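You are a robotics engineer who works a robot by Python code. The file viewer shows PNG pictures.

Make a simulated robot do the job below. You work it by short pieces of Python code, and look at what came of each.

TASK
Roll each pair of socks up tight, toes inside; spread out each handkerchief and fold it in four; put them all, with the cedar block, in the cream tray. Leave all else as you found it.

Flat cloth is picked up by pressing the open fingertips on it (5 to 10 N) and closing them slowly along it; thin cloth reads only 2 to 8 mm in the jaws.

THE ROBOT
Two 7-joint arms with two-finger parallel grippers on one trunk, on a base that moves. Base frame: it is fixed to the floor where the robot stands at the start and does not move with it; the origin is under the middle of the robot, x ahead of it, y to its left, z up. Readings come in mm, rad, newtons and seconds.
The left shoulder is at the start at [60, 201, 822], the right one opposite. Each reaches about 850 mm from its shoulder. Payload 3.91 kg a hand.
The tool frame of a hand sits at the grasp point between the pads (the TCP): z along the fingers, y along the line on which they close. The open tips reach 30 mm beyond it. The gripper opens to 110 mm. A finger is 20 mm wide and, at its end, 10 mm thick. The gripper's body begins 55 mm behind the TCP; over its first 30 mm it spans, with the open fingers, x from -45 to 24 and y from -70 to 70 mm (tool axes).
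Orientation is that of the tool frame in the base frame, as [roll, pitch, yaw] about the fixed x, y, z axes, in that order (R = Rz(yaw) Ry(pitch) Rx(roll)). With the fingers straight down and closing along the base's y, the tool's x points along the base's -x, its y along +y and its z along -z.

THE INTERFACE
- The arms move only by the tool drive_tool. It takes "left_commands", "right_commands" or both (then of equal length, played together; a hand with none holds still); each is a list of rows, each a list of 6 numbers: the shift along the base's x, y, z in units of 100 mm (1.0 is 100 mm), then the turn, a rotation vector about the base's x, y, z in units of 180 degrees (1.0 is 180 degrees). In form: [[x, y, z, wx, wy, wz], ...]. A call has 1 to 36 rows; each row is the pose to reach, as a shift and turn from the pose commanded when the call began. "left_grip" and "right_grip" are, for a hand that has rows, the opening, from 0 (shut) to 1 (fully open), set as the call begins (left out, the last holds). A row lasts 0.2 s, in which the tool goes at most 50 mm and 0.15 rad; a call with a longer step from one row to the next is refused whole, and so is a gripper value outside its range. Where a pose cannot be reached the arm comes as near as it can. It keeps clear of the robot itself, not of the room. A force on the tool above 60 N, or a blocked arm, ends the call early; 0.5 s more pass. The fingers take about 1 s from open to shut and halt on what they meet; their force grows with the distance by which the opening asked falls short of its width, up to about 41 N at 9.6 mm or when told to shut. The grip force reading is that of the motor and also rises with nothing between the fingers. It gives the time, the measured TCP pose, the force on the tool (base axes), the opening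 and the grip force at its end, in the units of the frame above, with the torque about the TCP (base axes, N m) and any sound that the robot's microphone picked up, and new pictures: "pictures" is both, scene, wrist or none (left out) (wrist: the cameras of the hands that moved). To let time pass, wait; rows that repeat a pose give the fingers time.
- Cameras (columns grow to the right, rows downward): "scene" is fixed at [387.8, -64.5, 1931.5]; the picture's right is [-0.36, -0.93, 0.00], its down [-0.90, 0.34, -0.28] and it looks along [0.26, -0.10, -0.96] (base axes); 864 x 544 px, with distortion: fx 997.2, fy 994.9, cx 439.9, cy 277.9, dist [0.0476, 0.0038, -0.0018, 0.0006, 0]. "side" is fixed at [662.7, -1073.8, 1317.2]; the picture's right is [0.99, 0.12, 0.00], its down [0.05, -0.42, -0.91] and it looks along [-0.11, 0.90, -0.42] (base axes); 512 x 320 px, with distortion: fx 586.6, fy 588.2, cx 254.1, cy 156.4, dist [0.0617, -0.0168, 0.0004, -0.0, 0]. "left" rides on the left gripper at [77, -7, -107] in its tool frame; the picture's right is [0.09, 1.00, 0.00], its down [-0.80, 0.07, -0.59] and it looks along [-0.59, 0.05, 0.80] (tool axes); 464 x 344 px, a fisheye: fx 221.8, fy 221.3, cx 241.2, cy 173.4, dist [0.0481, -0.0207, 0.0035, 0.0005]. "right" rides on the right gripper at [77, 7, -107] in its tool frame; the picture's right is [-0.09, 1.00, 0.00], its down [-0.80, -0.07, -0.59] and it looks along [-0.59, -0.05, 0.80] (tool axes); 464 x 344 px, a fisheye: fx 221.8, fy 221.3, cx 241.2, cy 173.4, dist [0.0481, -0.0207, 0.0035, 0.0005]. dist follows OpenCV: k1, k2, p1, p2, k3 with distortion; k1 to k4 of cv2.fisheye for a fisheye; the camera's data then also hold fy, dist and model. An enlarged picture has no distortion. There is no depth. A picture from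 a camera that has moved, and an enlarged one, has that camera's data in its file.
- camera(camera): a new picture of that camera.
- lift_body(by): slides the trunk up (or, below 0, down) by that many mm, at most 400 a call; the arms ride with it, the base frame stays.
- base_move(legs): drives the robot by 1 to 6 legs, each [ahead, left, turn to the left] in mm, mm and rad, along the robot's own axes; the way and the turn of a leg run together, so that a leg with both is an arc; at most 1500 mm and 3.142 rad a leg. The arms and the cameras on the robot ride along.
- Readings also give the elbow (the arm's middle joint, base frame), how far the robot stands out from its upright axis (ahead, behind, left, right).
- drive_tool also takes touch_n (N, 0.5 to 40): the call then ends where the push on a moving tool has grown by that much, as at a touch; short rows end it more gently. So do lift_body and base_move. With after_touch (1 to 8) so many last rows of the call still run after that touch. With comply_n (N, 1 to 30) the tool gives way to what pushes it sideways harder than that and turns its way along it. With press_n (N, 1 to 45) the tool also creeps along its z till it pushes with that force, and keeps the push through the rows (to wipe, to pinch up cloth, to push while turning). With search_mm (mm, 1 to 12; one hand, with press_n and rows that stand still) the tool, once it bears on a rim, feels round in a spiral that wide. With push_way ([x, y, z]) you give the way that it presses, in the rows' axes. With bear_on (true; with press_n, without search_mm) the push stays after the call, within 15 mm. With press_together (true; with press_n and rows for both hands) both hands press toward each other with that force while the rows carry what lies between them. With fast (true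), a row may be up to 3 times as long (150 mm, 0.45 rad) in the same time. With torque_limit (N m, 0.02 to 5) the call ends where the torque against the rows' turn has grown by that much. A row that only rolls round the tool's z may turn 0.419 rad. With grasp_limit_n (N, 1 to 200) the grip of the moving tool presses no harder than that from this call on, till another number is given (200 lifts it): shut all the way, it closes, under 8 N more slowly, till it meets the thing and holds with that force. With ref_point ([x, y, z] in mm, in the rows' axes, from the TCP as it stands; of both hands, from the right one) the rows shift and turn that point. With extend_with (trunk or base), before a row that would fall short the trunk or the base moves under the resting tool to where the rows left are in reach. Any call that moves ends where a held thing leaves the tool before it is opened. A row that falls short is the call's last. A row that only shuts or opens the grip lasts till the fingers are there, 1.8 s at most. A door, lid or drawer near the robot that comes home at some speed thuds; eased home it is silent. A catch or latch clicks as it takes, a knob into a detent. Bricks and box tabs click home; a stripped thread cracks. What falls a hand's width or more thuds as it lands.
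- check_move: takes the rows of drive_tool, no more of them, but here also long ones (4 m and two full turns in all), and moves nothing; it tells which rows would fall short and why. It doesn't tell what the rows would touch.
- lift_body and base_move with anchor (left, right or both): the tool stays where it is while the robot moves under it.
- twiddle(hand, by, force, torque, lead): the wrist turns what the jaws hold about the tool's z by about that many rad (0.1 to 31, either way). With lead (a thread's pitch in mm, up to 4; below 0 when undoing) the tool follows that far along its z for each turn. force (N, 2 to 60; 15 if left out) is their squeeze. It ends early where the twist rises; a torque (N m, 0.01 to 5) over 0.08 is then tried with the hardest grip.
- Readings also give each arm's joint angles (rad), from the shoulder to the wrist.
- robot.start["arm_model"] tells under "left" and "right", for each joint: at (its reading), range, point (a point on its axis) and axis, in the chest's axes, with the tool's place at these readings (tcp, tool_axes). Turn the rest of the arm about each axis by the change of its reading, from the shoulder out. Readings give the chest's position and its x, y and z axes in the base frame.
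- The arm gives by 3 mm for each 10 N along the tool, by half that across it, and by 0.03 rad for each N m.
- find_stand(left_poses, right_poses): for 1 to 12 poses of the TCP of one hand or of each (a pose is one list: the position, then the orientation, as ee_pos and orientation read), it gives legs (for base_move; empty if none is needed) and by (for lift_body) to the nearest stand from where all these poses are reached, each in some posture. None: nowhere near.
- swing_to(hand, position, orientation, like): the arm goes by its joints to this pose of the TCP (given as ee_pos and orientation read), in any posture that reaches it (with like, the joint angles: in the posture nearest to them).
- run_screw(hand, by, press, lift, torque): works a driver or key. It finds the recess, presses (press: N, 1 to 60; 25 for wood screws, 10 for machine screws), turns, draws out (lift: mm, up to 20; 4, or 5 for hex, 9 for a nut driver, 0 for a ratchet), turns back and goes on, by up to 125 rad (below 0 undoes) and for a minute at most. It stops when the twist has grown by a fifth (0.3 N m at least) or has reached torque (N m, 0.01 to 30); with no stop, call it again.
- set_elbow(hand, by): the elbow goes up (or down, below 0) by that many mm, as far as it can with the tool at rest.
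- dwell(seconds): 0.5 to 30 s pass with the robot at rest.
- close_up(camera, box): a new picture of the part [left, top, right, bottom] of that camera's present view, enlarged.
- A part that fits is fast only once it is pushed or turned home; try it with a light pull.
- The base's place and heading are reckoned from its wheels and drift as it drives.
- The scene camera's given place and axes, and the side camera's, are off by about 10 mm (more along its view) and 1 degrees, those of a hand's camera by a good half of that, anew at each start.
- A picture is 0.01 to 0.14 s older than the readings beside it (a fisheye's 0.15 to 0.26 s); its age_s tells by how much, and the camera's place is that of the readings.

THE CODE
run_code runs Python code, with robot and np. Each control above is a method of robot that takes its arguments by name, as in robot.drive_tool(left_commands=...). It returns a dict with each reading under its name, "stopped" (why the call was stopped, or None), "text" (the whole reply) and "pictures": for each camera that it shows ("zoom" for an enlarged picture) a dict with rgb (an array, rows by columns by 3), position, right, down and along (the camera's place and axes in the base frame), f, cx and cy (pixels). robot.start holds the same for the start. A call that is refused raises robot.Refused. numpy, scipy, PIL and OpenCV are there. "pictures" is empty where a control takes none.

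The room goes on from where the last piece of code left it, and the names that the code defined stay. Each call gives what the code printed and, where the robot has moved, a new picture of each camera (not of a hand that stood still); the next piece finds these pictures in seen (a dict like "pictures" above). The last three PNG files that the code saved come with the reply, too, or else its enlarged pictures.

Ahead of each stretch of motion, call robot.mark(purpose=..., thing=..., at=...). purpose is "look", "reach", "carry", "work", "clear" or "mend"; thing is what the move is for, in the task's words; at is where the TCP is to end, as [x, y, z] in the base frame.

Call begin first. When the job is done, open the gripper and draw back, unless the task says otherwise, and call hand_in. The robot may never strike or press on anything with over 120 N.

Request:
begin()

```text
The code runs in /workdir/runs/start0.
clock: 0.0
left_ee_pos: [512.9, 33.6, 973.2]
left_orientation: [3.14, 0.0, -3.14]
left_ft_force: [0.0, 0.0, 0.0]
left_ft_torque: [0.0, 0.0, 0.0]
left_opening: 109.9
left_gripper_force: 0.0
left_joint angles: [-0.571, 0.707, -0.038, 0.798, -0.283, 1.812, 0.496]
left_elbow: [245.0, 178.0, 1104.0]
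right_ee_pos: [363.4, -258.0, 958.9]
right_orientation: [3.142, 0.0, 3.142]
right_ft_force: [0.0, 0.0, 0.0]
right_ft_torque: [0.0, 0.0, 0.0]
right_opening: 109.9
right_gripper_force: 0.1
right_joint angles: [-0.093, -0.01, 0.119, 1.571, -0.342, 1.651, 0.195]
right_elbow: [56.9, -318.0, 1140.0]
trunk travel left (down, up): [-266.0, 324.0]
robot x, y, heading: [0.1, 2.5, 0.002]
stands out: [560.0, 290.0, 300.0, 390.0]
chest position: [1.3, -0.5, 822.0]
chest axes: [[1.0, 0.0, -0.0016], [0.0, 1.0, 0.0006], [0.0016, -0.0006, 1.0]]
at 0 s; pictures: scene, right, left, side
```

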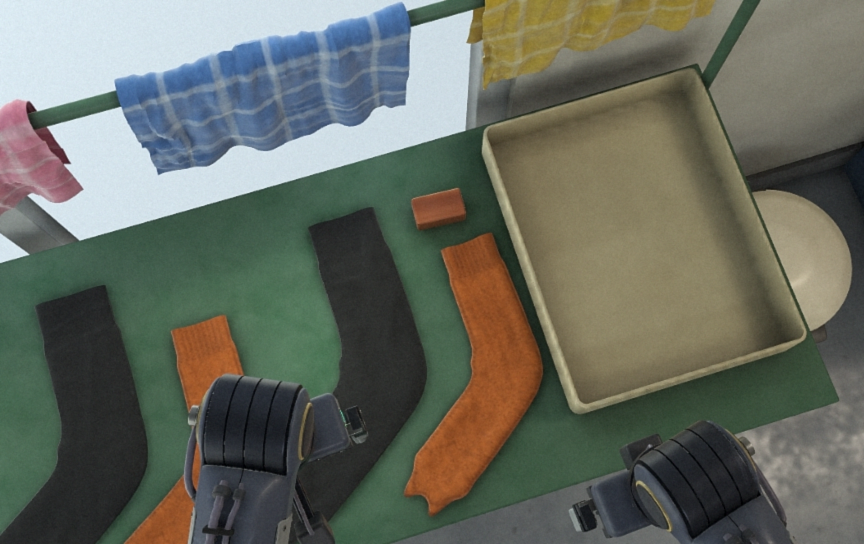

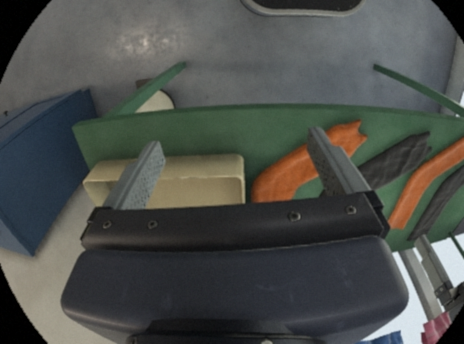

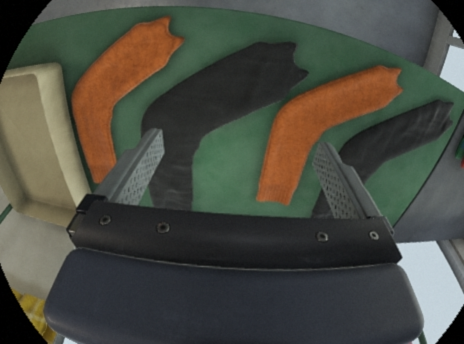

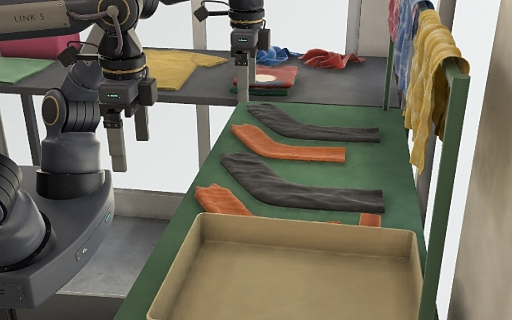

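```python
import numpy as np, cv2, json
from PIL import Image
print(robot.start.keys())
for k,v in robot.start['pictures'].items():
    print(k,{a:(b if a!='rgb' else b.shape) for a,b in v.items()})
print(robot.start['arm_model'])
print(robot.start['text'])
def save(p,name,s=1):
    im=Image.fromarray(np.asarray(p['rgb'] if isinstance(p,dict) else p).astype(np.uint8))
    if s!=1: im=im.resize((int(im.width*s),int(im.height*s)),Image.LANCZOS)
    im.save(name)
save(robot.start['pictures']['scene'],'scene0.png',2)
save(robot.start['pictures']['side'],'side0.png',3)
```

```text
dict_keys(['stopped', 'text', 'clock', 'left_ee_pos', 'left_orientation', 'left_ft_force', 'left_ft_torque', 'left_opening', 'left_gripper_force', 'left_joint angles', 'left_elbow', 'right_ee_pos', 'right_orientation', 'right_ft_force', 'right_ft_torque', 'right_opening', 'right_gripper_force', 'right_joint angles', 'right_elbow', 'trunk travel left (down, up)', 'robot x, y, heading', 'stands out', 'chest position', 'chest axes', 'pictures', 'arm_model'])
scene {'position': array([ 387.8,  -64.5, 1931.5]), 'right': array([-0.3556, -0.9346,  0.    ]), 'down': array([-0.8984,  0.3419, -0.2755]), 'along': array([ 0.2575, -0.098 , -0.9613]), 'f': 997.2, 'cx': 439.9, 'cy': 277.9, 'fy': 994.9, 'dist': array([ 0.0476,  0.0038, -0.0018,  0.0006,  0.    ]), 'model': 'radial', 'age_s': 0.046, 'rgb': (544, 864, 3)}
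right {'position': array([ 286.1, -250.9, 1064.9]), 'right': array([ 8.780e-02,  9.962e-01, -3.000e-04]), 'down': array([ 0.8014, -0.0703,  0.5941]), 'along': array([ 0.5918, -0.0524, -0.8045]), 'f': 221.8, 'cx': 241.2, 'cy': 173.4, 'fy': 221.3, 'dist': array([ 0.0481, -0.0207,  0.0035,  0.0005]), 'model': 'fisheye', 'age_s': 0.189, 'rgb': (344, 464, 3)}
left {'position': array([ 435.7,   25.7, 1080.1]), 'right': array([-0.0899,  0.9959,  0.    ]), 'down': array([0.8008, 0.0723, 0.5944]), 'along': array([ 0.5921,  0.0534, -0.8042]), 'f': 221.8, 'cx': 241.2, 'cy': 173.4, 'fy': 221.3, 'dist': array([ 0.0481, -0.0207,  0.0035,  0.0005]), 'model': 'fisheye', 'age_s': 0.197, 'rgb': (344, 464, 3)}
side {'position': array([  662.7, -1073.8,  1317.2]), 'right': array([0.9929, 0.1193, 0.    ]), 'down': array([ 0.0504, -0.4197, -0.9062]), 'along': array([-0.1081,  0.8998, -0.4227]), 'f': 586.6, 'cx': 254.1, 'cy': 156.4, 'fy': 588.2, 'dist': array([ 0.0617, -0.0168,  0.0004, -0.    ,  0.    ]), 'model': 'radial', 'age_s': 0.035, 'rgb': (320, 512, 3)}
{'left': {'at': [-0.57125, 0.70668, -0.03875, 0.79727, -0.28327, 1.81235, 0.49602], 'range': [[-2.25147, 2.25147], [-1.46608, 2.05949], [-2.56563, 2.56563], [0.03491, 2.6529], [-2.86234, 2.86234], [-2.00713, 2.00713], [-3.00197, 3.00197]], 'point': [[58.9, 146.6, -151.0], [58.6, 201.9, 0.2], [113.9, 195.0, 84.9], [242.8, 178.8, 282.7], [328.0, 132.7, 306.8], [509.1, 34.8, 358.1], [509.3, 34.8, 288.1]], 'axis': [[-0.0015, 0.3435, 0.9392], [0.5412, 0.79, -0.2881], [-0.5448, 0.0684, -0.8358], [0.5159, 0.8131, -0.2697], [-0.8536, 0.4614, -0.2417], [0.4752, 0.8799, 0.0015], [-0.0029, -0.0001, 1.0]], 'slides': [False, False, False, False, False, False, False], 'tcp': [509.7, 34.9, 153.1], 'tool_axes': [[-1.0, -0.0009, -0.0029], [-0.0009, 1.0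, 0.0001], [0.0029, 0.0001, -1.0]]}, 'right': {'at': [-0.09215, -0.01012, 0.11816, 1.57097, -0.34191, 1.65091, 0.19513], 'range': [[-2.25147, 2.25147], [-1.46608, 2.05949], [-2.56563, 2.56563], [0.03491, 2.6529], [-2.86234, 2.86234], [-2.00713, 2.00713], [-3.00197, 3.00197]], 'point': [[58.9, -145.8, -150.8], [58.6, -200.9, 0.4], [57.5, -235.7, 95.7], [54.7, -316.9, 317.9], [152.3, -297.6, 326.1], [359.8, -256.7, 343.6], [360.0, -256.8, 273.6]], 'axis': [[0.0015, 0.3423, -0.9396], [-0.0925, 0.9356, 0.3407], [-0.0116, -0.3432, 0.9392], [-0.2093, 0.9193, 0.3333], [0.9778, 0.1928, 0.0824], [-0.1934, 0.9811, -0.0009], [0.0025, -0.0004, -1.0]], 'slides': [False, False, False, False, False, False, False], 'tcp': [360.3, -256.8, 138.6], 'tool_axes': [[-1.0, 0.0006, -0.0025], [0.0006, 1.0, -0.0004], [0.0025, -0.0004, -1.0]]}}
clock: 0.0
left_ee_pos: [512.9, 33.6, 973.2]
left_orientation: [3.14, 0.0, -3.14]
left_ft_force: [0.0, 0.0, 0.0]
left_ft_torque: [0.0, 0.0, 0.0]
left_opening: 109.9
left_gripper_force: 0.0
left_joint angles: [-0.571, 0.707, -0.038, 0.798, -0.283, 1.812, 0.496]
left_elbow: [245.0, 178.0, 1104.0]
right_ee_pos: [363.4, -258.0, 958.9]
right_orientation: [3.142, 0.0, 3.142]
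right_ft_force: [0.0, 0.0, 0.0]
right_ft_torque: [0.0, 0.0, 0.0]
right_opening: 109.9
right_gripper_force: 0.1
right_joint angles: [-0.093, -0.01, 0.119, 1.571, -0.342, 1.651, 0.195]
right_elbow: [56.9, -318.0, 1140.0]
trunk travel left (down, up): [-266.0, 324.0]
robot x, y, heading: [0.1, 2.5, 0.002]
stands out: [560.0, 290.0, 300.0, 390.0]
chest position: [1.3, -0.5, 822.0]
chest axes: [[1.0, 0.0, -0.0016], [0.0, 1.0, 0.0006], [0.0016, -0.0006, 1.0]]
at 0 s; pictures: scene0.png, side0.png
```

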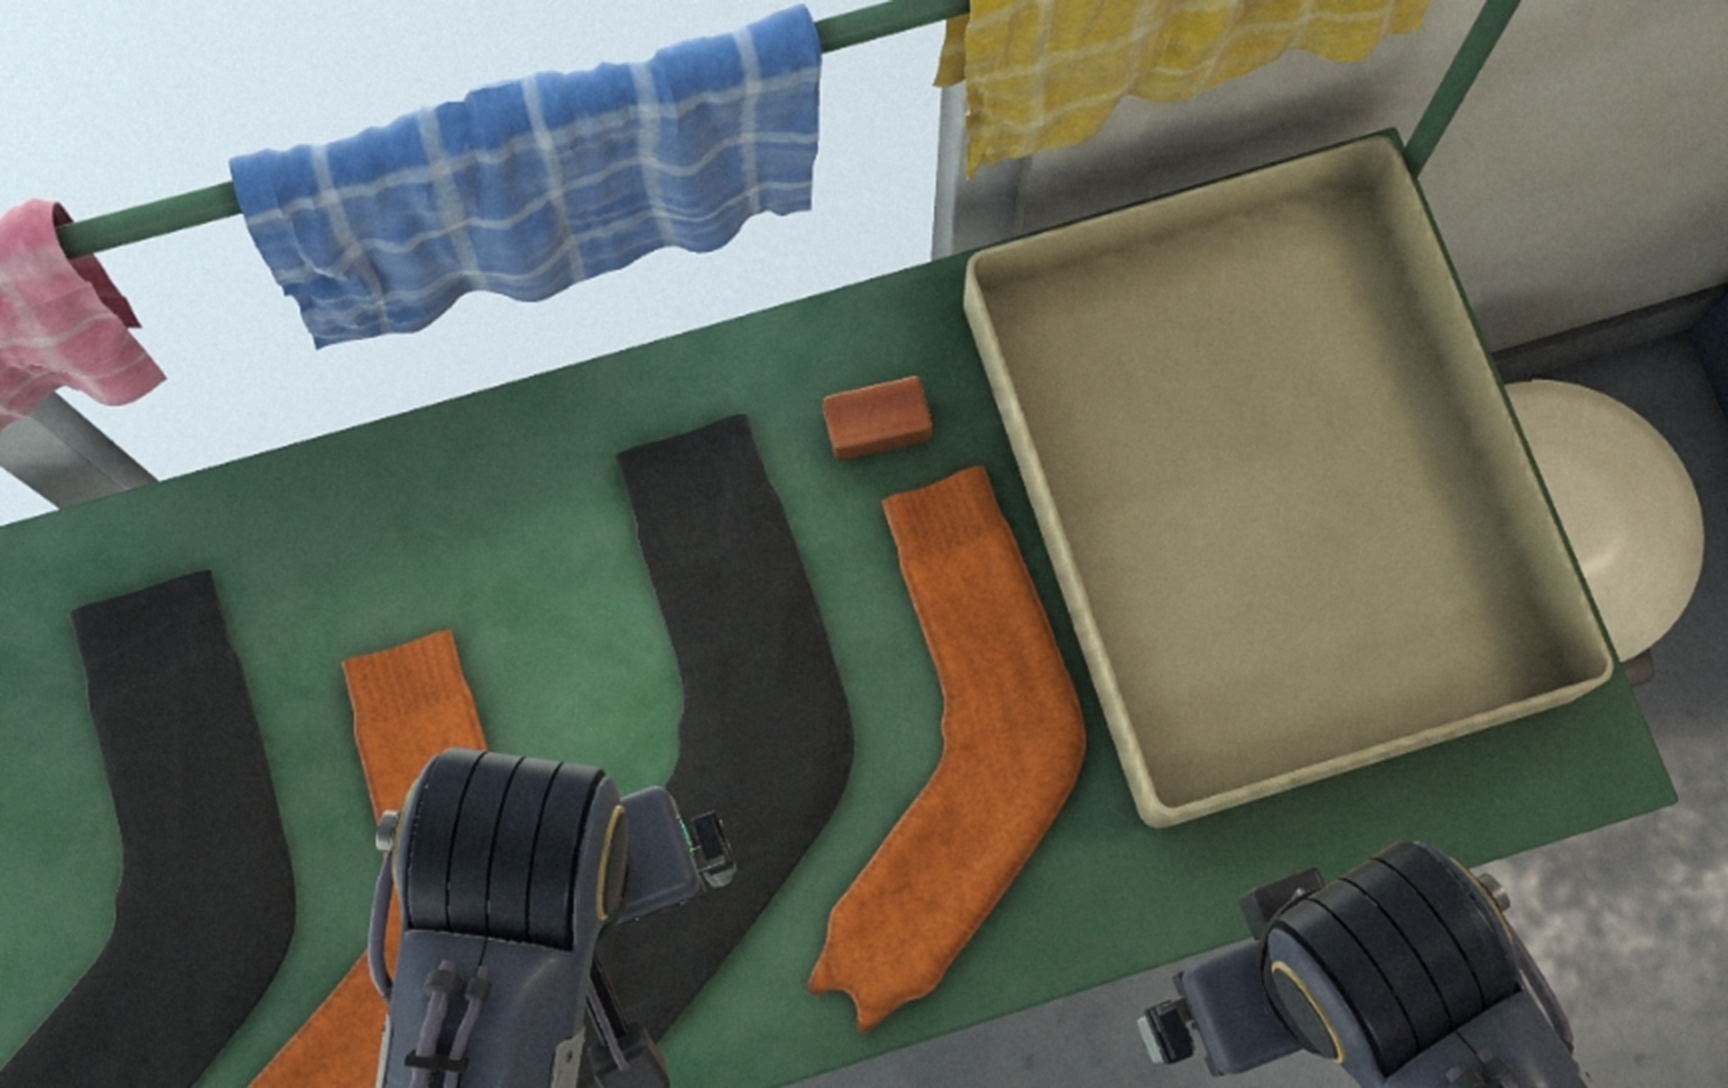

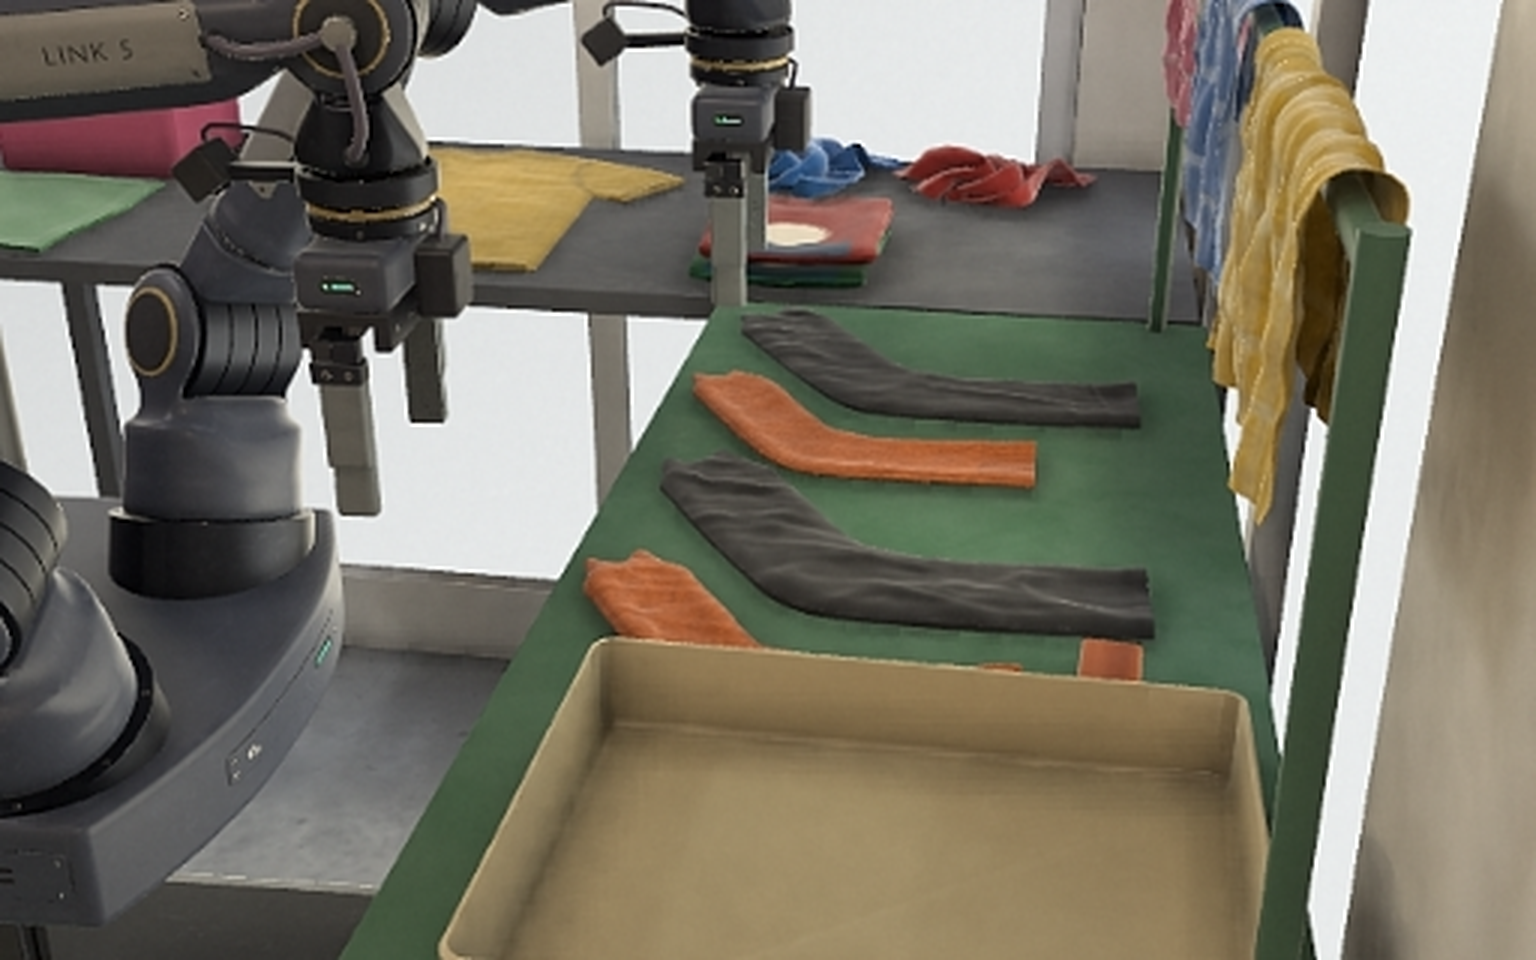

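```python
r=robot.close_up(camera='side',box=[220,20,400,130]); save(r['pictures']['zoom'],'z1.png'); print({a:(b if a!='rgb' else b.shape) for a,b in r['pictures']['zoom'].items()})
r=robot.close_up(camera='side',box=[330,0,512,200]); save(r['pictures']['zoom'],'z2.png')
r=robot.close_up(camera='scene',box=[90,0,440,220]); save(r['pictures']['zoom'],'z3.png')
```

```text
{'position': array([  662.7, -1073.8,  1317.2]), 'right': array([0.9929, 0.1193, 0.    ]), 'down': array([ 0.0504, -0.4197, -0.9062]), 'along': array([-0.1081,  0.8998, -0.4227]), 'f': 1674.1, 'cx': 97.2, 'cy': 390.9, 'age_s': 0.035, 'rgb': (320, 512, 3)}
at 0 s; pictures: z1.png, z2.png, z3.png
```

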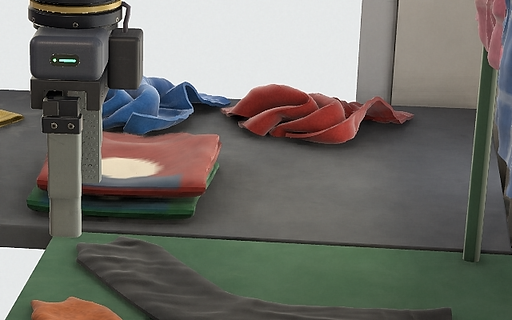

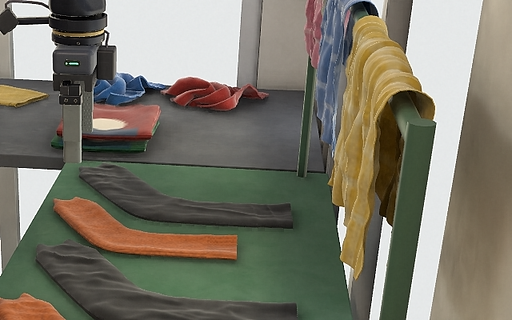

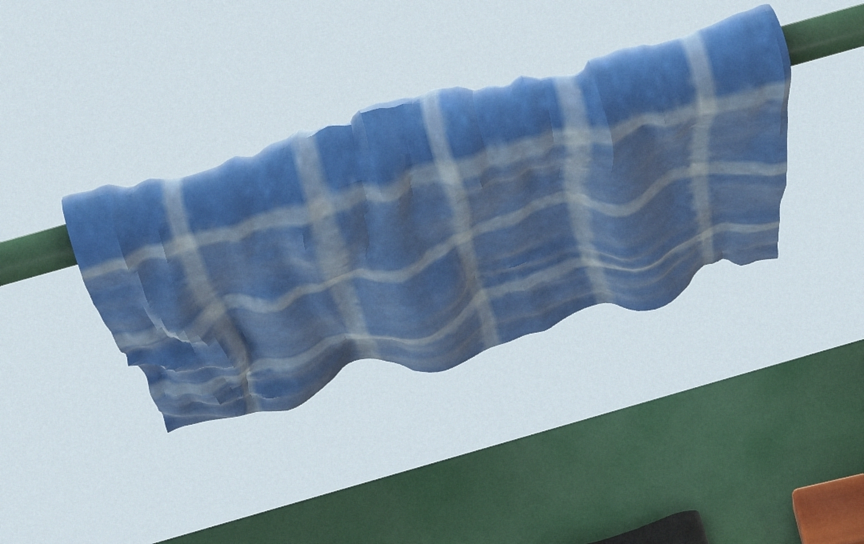

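```python
def Kof(p): return np.array([[p['f'],0,p['cx']],[0,p.get('fy',p['f']),p['cy']],[0,0,1.]])
def Rof(p): return np.array([p['right'],p['down'],p['along']],float)  # rows
def ray(p,uv):
    uv=np.array(uv,float).reshape(-1,1,2)
    K=Kof(p)
    if 'dist' in p and p.get('model')=='fisheye':
        n=cv2.fisheye.undistortPoints(uv,K,np.array(p['dist'],float).reshape(4,1))
    elif 'dist' in p:
        n=cv2.undistortPoints(uv,K,np.array(p['dist'],float))
    else:
        n=cv2.undistortPoints(uv,K,None)
    n=n.reshape(-1,2)
    d=np.c_[n,np.ones(len(n))]@Rof(p)
    return d/np.linalg.norm(d,axis=1,keepdims=True)
def onz(p,uv,z):
    d=ray(p,uv); o=np.array(p['position'],float)
    t=(z-o[2])/d[:,2]
    return (o+d*t[:,None]).squeeze()
def onx(p,uv,x):
    d=ray(p,uv); o=np.array(p['position'],float)
    t=(x-o[0])/d[:,0]
    return (o+d*t[:,None]).squeeze()
def proj(p,X):
    X=np.array(X,float).reshape(-1,3)
    c=(X-np.array(p['position']))@Rof(p).T
    K=Kof(p)
    if 'dist' in p and p.get('model')=='fisheye':
        r=np.hypot(c[:,0],c[:,1]); th=np.arctan2(r,c[:,2]); k=p['dist']
        thd=th*(1+k[0]*th**2+k[1]*th**4+k[2]*th**6+k[3]*th**8)
        s=thd/np.maximum(r,1e-9)
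        return np.c_[K[0,0]*c[:,0]*s+K[0,2],K[1,1]*c[:,1]*s+K[1,2]].squeeze()
    d=np.array(p['dist'],float) if 'dist' in p else np.zeros(5)
    uv,_=cv2.projectPoints(c.reshape(-1,1,3),np.zeros(3),np.zeros(3),K,d)
    return uv.reshape(-1,2).squeeze()
def tri(*obs):
    A=np.zeros((3,3));b=np.zeros(3);L=[]
    for p,uv in obs:
        d=ray(p,uv)[0];o=np.array(p['position'],float)
        M=np.eye(3)-np.outer(d,d);A+=M;b+=M@o;L.append((M,o))
    X=np.linalg.solve(A,b)
    return X.round(1),[round(float(np.linalg.norm(M@(X-o))),1) for M,o in L]
P0=robot.start['pictures'];sc=P0['scene'];sd=P0['side']
h=lambda u,v:(u/2-.25,v/2-.25); t3=lambda u,v:(u/3-.33,v/3-.33)
print('black2 cuff R',tri((sc,h(745,416)),(sd,t3(1153,637))))
print('black2 cuff L',tri((sc,h(618,455)),(sd,t3(1147,571))))
print('or1 cuff R',tri((sc,h(452,631)),(sd,t3(1036,486))))
print('or1 cuff L',tri((sc,h(343,662)),(sd,t3(1035,442))))
print('black1 cuff R',tri((sc,h(210,571)),(sd,t3(1140,427))))
print('black1 cuff L',tri((sc,h(72,611)),(sd,t3(1137,384))))
print('or2 toe',tri((sc,h(810,988)),(sd,t3(641,551))))
print('or2 toe2',tri((sc,h(864,1030)),(sd,t3(588,561))))
print('tray near-left top',tri((sc,h(1155,822)),(sd,t3(600,640))))
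print('tray far-left top',tri((sc,h(970,257)),(sd,t3(1245,693))))
print('block',tri((sc,h(824,398)),(sd,t3(1142,643))))
print('yellow corner',tri((sc,h(970,178)),(sd,t3(1260,522))))
```

```text
black2 cuff R (array([ 795.7, -136.6,  784.5]), [11.4, 11.4])
black2 cuff L (array([798.3, -56.3, 786.5]), [11.7, 11.7])
or1 cuff R (array([730.9,  70.3, 782.2]), [11.3, 11.3])
or1 cuff L (array([732.3, 134.2, 788.5]), [12.6, 12.6])
black1 cuff R (array([814.6, 193.1, 780.2]), [14.0, 14.0])
black1 cuff L (array([817.9, 274. , 783.2]), [14.3, 14.3])
or2 toe (array([466., -56., 777.]), [7.1, 7.1])
or2 toe2 (array([434.1, -76.3, 778. ]), [6.5, 6.5])
tray near-left top (array([ 481.2, -264.9,  832. ]), [4.5, 4.5])
tray far-left top (array([ 822.1, -290.4,  843.4]), [10.1, 10.1])
block (array([ 782.8, -183.3,  806.4]), [10.3, 10.3])
yellow corner (array([ 822.3, -287.1,  939.3]), [13.7, 13.7])
at 0 s; pictures: none, as the robot has not moved
```

```python
def ortho(p,z,xr=(380,920),yr=(-620,620),s=1.2,grid=True):
    xs=np.arange(xr[1],xr[0],-1/s); ys=np.arange(yr[1],yr[0],-1/s)
    Y,X=np.meshgrid(ys,xs)
    W=np.c_[X.ravel(),Y.ravel(),np.full(X.size,z)]
    uv=proj(p,W).astype(np.float32)
    c=(W-np.array(p['position']))@np.array(p['along'])
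    uv[c<=1]=-10
    im=cv2.remap(np.ascontiguousarray(p['rgb']).astype(np.uint8),uv[:,0].reshape(X.shape),uv[:,1].reshape(X.shape),cv2.INTER_CUBIC)
    if grid:
        ov=im.copy()
        for x in range(int(np.ceil(xr[0]/50))*50,xr[1]+1,50):
            v=int(round((xr[1]-x)*s)); cv2.line(ov,(0,v),(im.shape[1],v),(255,255,255),1)
        for y in range(int(np.ceil(yr[0]/50))*50,yr[1]+1,50):
            u=int(round((yr[1]-y)*s)); cv2.line(ov,(u,0),(u,im.shape[0]),(255,255,255),1)
        im=cv2.addWeighted(im,.8,ov,.2,0)
        for x in range(int(np.ceil(xr[0]/50))*50,xr[1]+1,50):
            v=int(round((xr[1]-x)*s)); cv2.putText(im,str(x),(2,v-2),0,.4,(255,255,0),1,cv2.LINE_AA)
        for y in range(int(np.ceil(yr[0]/50))*50,yr[1]+1,50):
            u=int(round((yr[1]-y)*s)); cv2.putText(im,str(y),(u+2,12),0,.4,(255,255,0),1,cv2.LINE_AA)
    return im
save(ortho(sc,778,yr=(-650,650)),'o1.png'); save(ortho(P0['left'],778,yr=(-650,650)),'o2.png'); save(ortho(sd,778,yr=(-650,650)),'o3.png')
```

```text
at 0 s; pictures: o1.png, o2.png, o3.png
```

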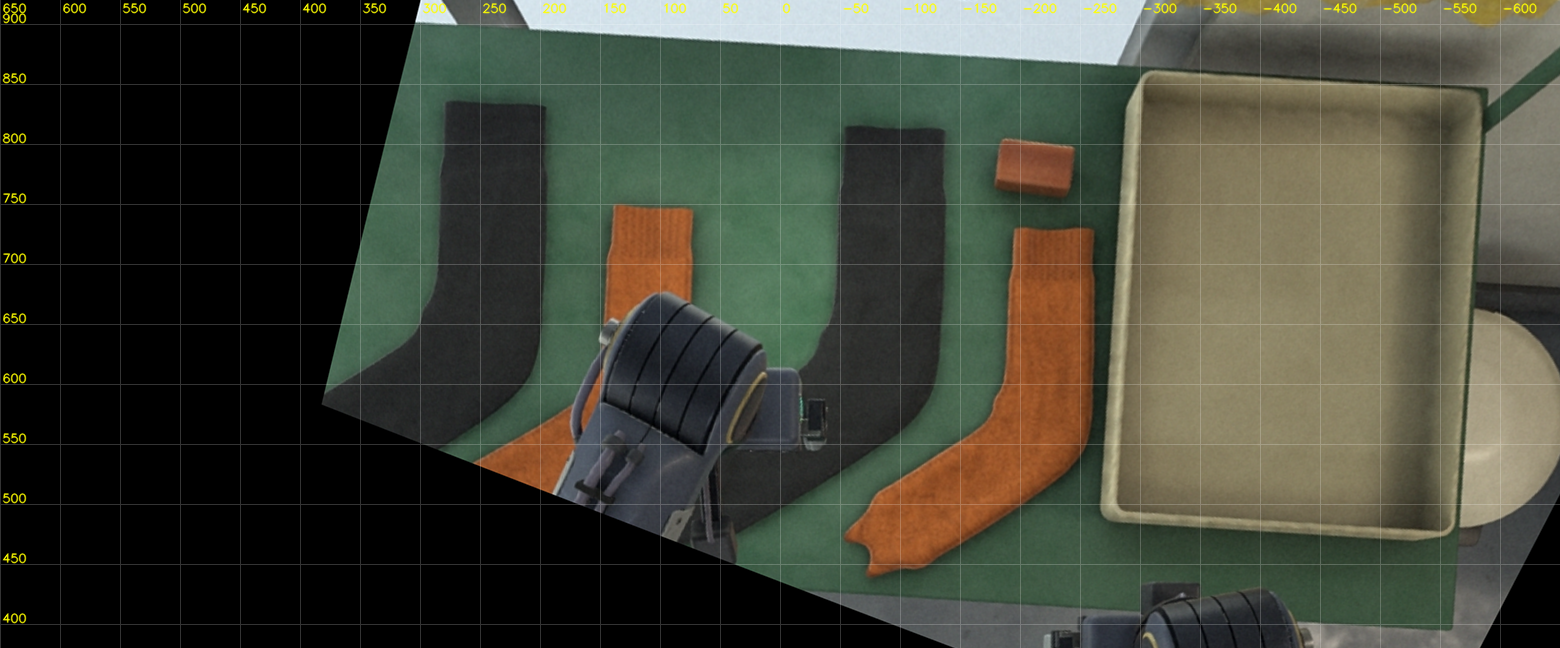

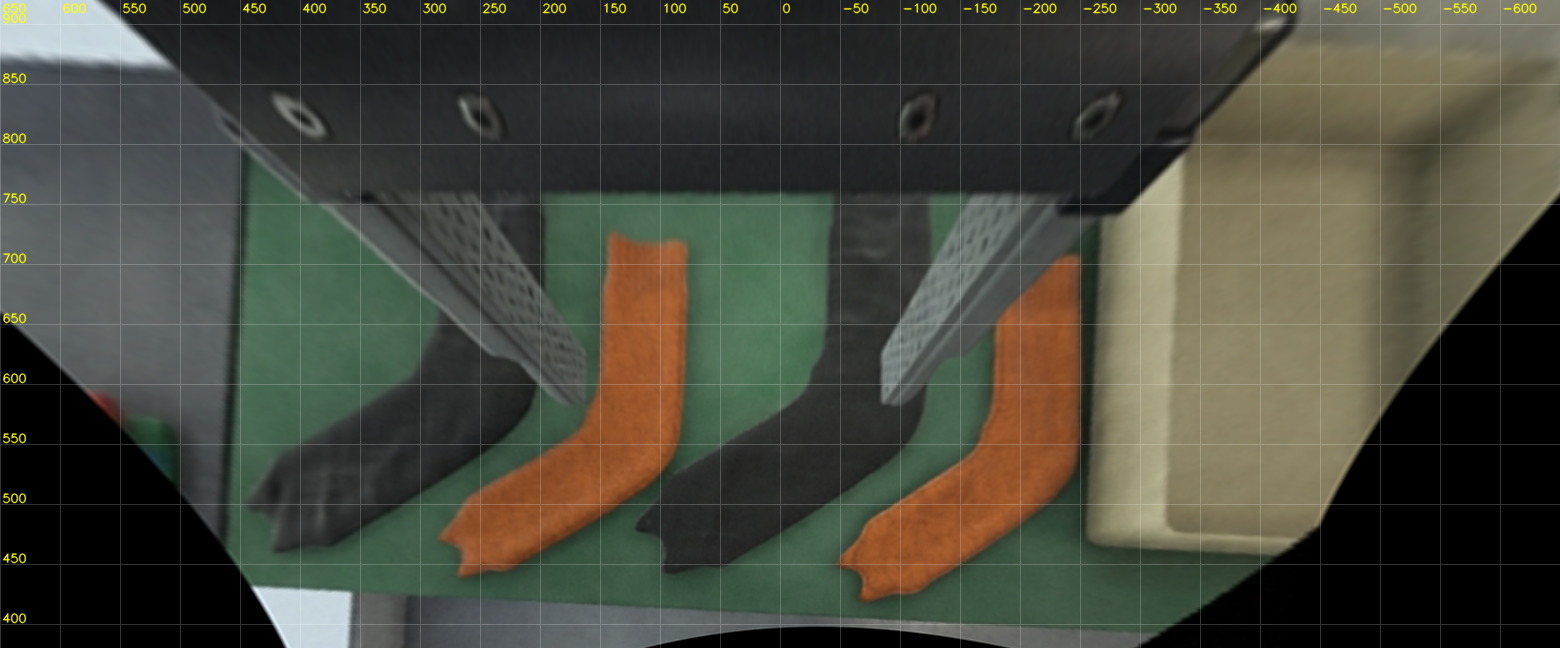

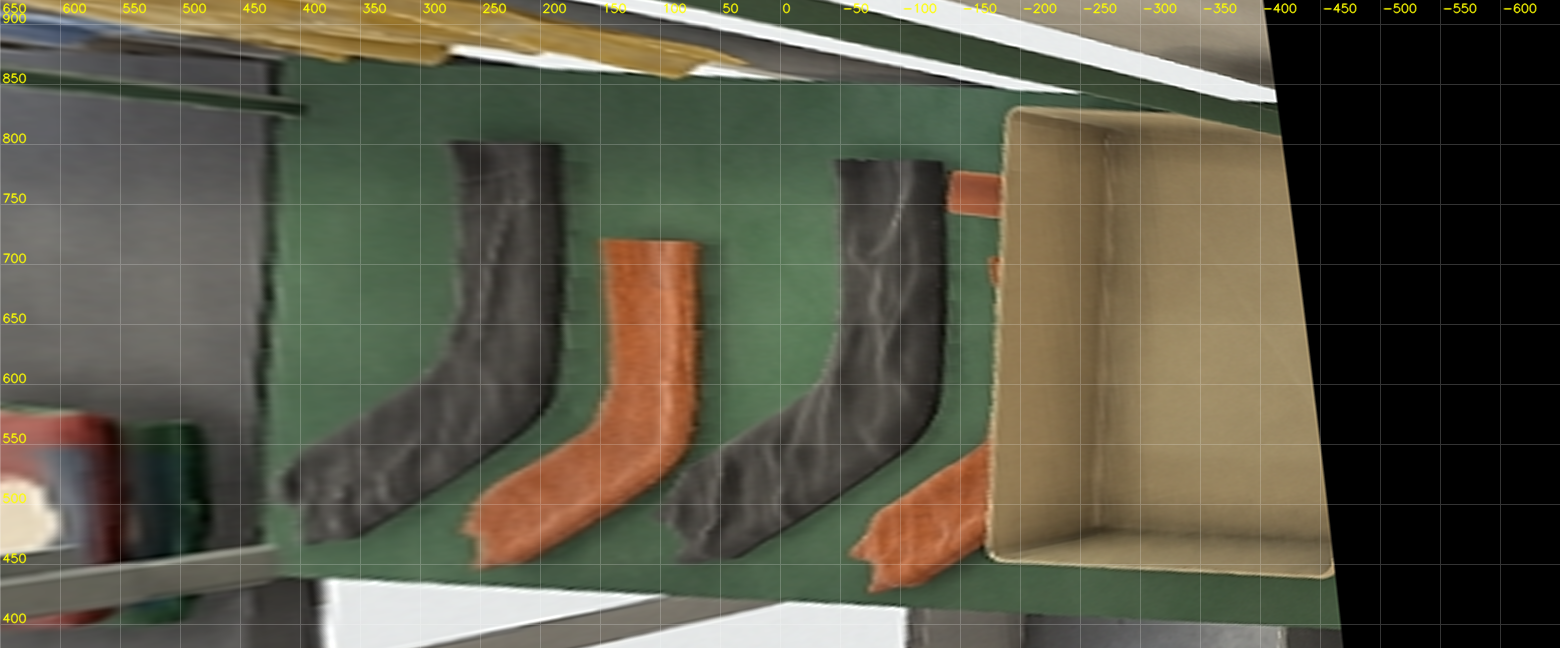

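```python
import time
from scipy.spatial.transform import Rotation as Rot
AM=robot.start['arm_model']
def fk_chest(hand,q,allpts=False):
    m=AM[hand]; R=np.eye(3); t=np.zeros(3); pts=[];axs=[]
    for i in range(7):
        a=np.array(m['axis'][i]);a=a/np.linalg.norm(a);p=np.array(m['point'][i])
        pts.append(R@p+t);axs.append(R@a)
        Ri=Rot.from_rotvec(a*(q[i]-m['at'][i])).as_matrix()
        t=R@(p-Ri@p)+t; R=R@Ri
    T=np.array(m['tool_axes']).T
    P=R@np.array(m['tcp'])+t
    return (P,R@T,np.array(pts),np.array(axs)) if allpts else (P,R@T)
for hnd in ('left','right'):
    P,R,pts,axs=fk_chest(hnd,AM[hnd]['at'],True)
    print(hnd,np.linalg.norm(pts[3]-pts[1]),np.linalg.norm(pts[5]-pts[3]),np.linalg.norm(P-pts[5]))
    print(fk_chest(hnd,np.zeros(7),True)[2].round(0),fk_chest(hnd,np.zeros(7))[0].round(0),fk_chest(hnd,np.zeros(7))[1].round(2))
print('ring',proj(sd,[60,147,671])*3,proj(sd,[60,-147,671])*3)
for z in (620,650,680): print('deck',z,onz(sd,[t3(330,512),t3(335,590),t3(250,690),t3(95,830)],z).round(0))
for z in (0,100,200,300): print('base front',z,onz(P0['right'],[(300,16),(250,8),(355,5)],z).round(0))
print('legs',onz(P0['right'],[(185,64),(377,68)],0).round(0))
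print('TCP L in side',proj(sd,[[512.9,33.6+60,943.2],[512.9,33.6-60,943.2]])*3)
print('TCP R in side',proj(sd,[[363.4,-258+60,928.9],[363.4,-258-60,928.9]])*3)
save(P0['right'],'r0.png',3);save(P0['left'],'l0.png',3)
```

```text
left 338.0377197887833 311.98854145625285 205.0009024370381
[[  59.  147. -151.]
 [  59.  202.    0.]
 [  58.  237.   95.]
 [  58.  318.  318.]
 [  58.  352.  411.]
 [  58.  425.  611.]
 [  57.  449.  676.]] [ 57. 496. 803.] [[ 1.    0.   -0.  ]
 [-0.    0.94  0.34]
 [ 0.   -0.34  0.94]]
right 338.0494934177538 312.0425291526782 205.00063414536066
[[  59. -146. -151.]
 [  59. -201.    0.]
 [  59. -236.   96.]
 [  58. -317.  318.]
 [  58. -351.  412.]
 [  58. -423.  611.]
 [  58. -447.  677.]] [  57. -494.  804.] [[ 1.   -0.   -0.  ]
 [ 0.    0.94 -0.34]
 [ 0.    0.34  0.94]]
ring [204.37614817 522.20375846] [ 21.55875946 722.42683657]
deck 620 [[ 112.  277.  620.]
 [ 165.  140.  620.]
 [ 155.  -14.  620.]
 [ 120. -187.  620.]]
deck 650 [[ 136.  219.  650.]
 [ 187.   88.  650.]
 [ 177.  -59.  650.]
 [ 144. -225.  650.]]
deck 680 [[ 160.  161.  680.]
 [ 208.   35.  680.]
 [ 198. -105.  680.]
 [ 167. -263.  680.]]
base front 0 [[ 229.   15.    0.]
 [ 187. -204.    0.]
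 [ 156.  285.    0.]]
base front 100 [[ 234.  -10.  100.]
 [ 196. -209.  100.]
 [ 168.  234.  100.]]
base front 200 [[ 240.  -35.  200.]
 [ 205. -213.  200.]
 [ 180.  184.  200.]]
base front 300 [[ 245.  -60.  300.]
 [ 215. -218.  300.]
 [ 193.  134.  300.]]
legs [[ 410. -527.    0.]
 [ 462.  429.    0.]]
TCP L in side [[748.68611826 240.49954989]
 [724.80406903 298.10568227]]
TCP R in side [[417.0562488  413.92825529]
 [345.27702004 508.79874737]]
at 0 s; pictures: r0.png, l0.png
```

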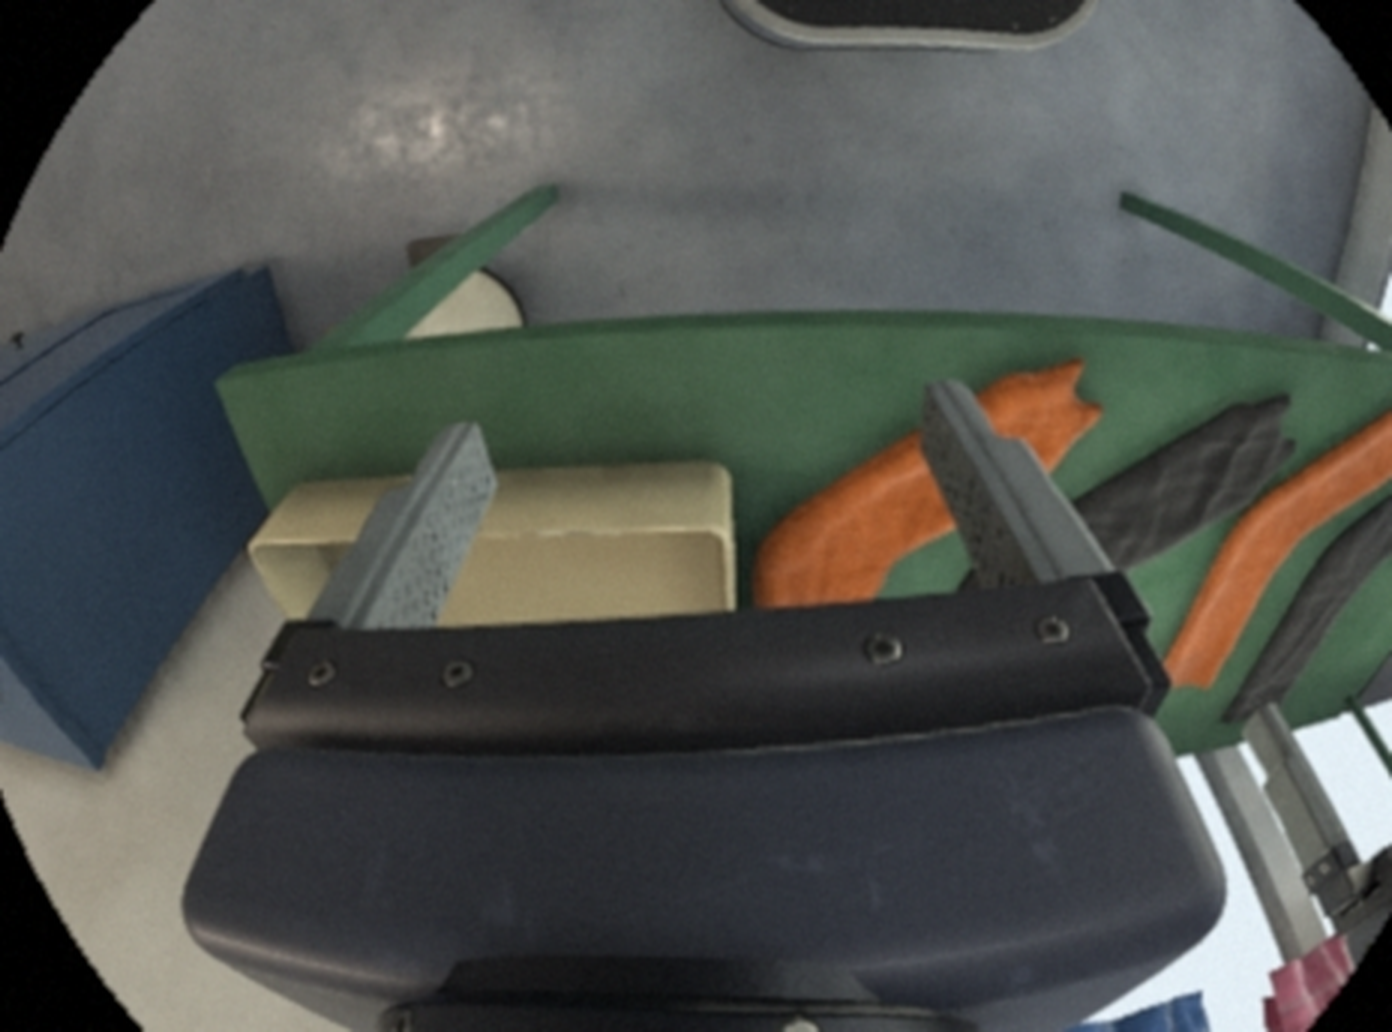

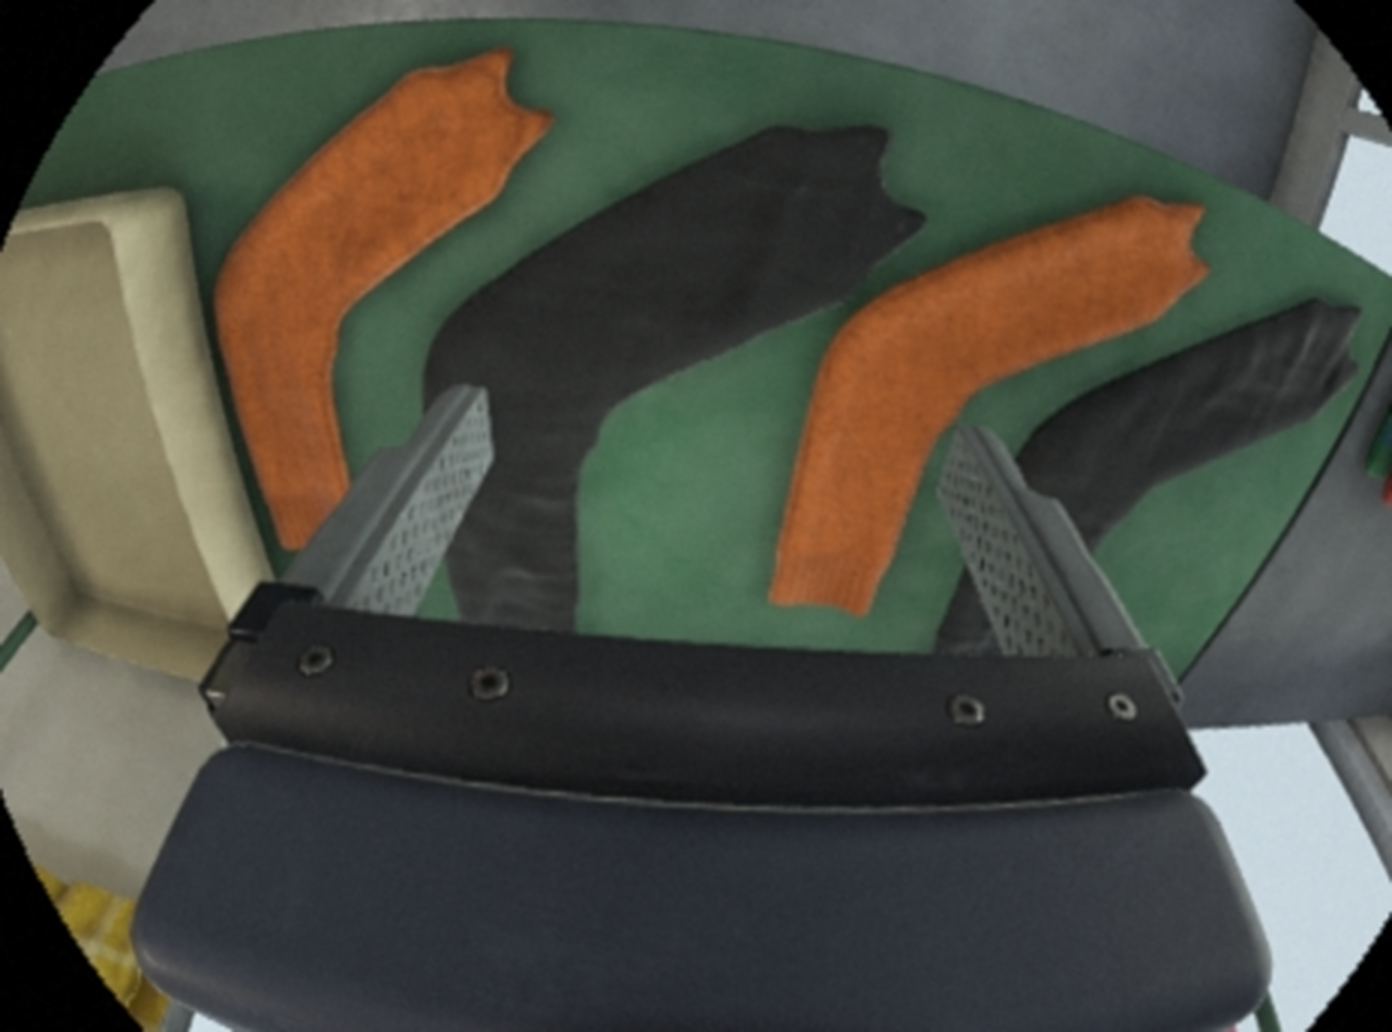

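```python
def zoom(cam,box):
    p=robot.close_up(camera=cam,box=[int(b) for b in box])['pictures']['zoom']; p['cam']=cam; return p
zA=zoom('side',[90,95,218,175]); zB=zoom('side',[200,60,360,160]); zC=zoom('side',[185,140,313,220])
save(zA,'z1.png',2);save(zB,'z2.png',2);save(zC,'z3.png',2)
```

```text
at 0 s; pictures: z1.png, z2.png, z3.png
```

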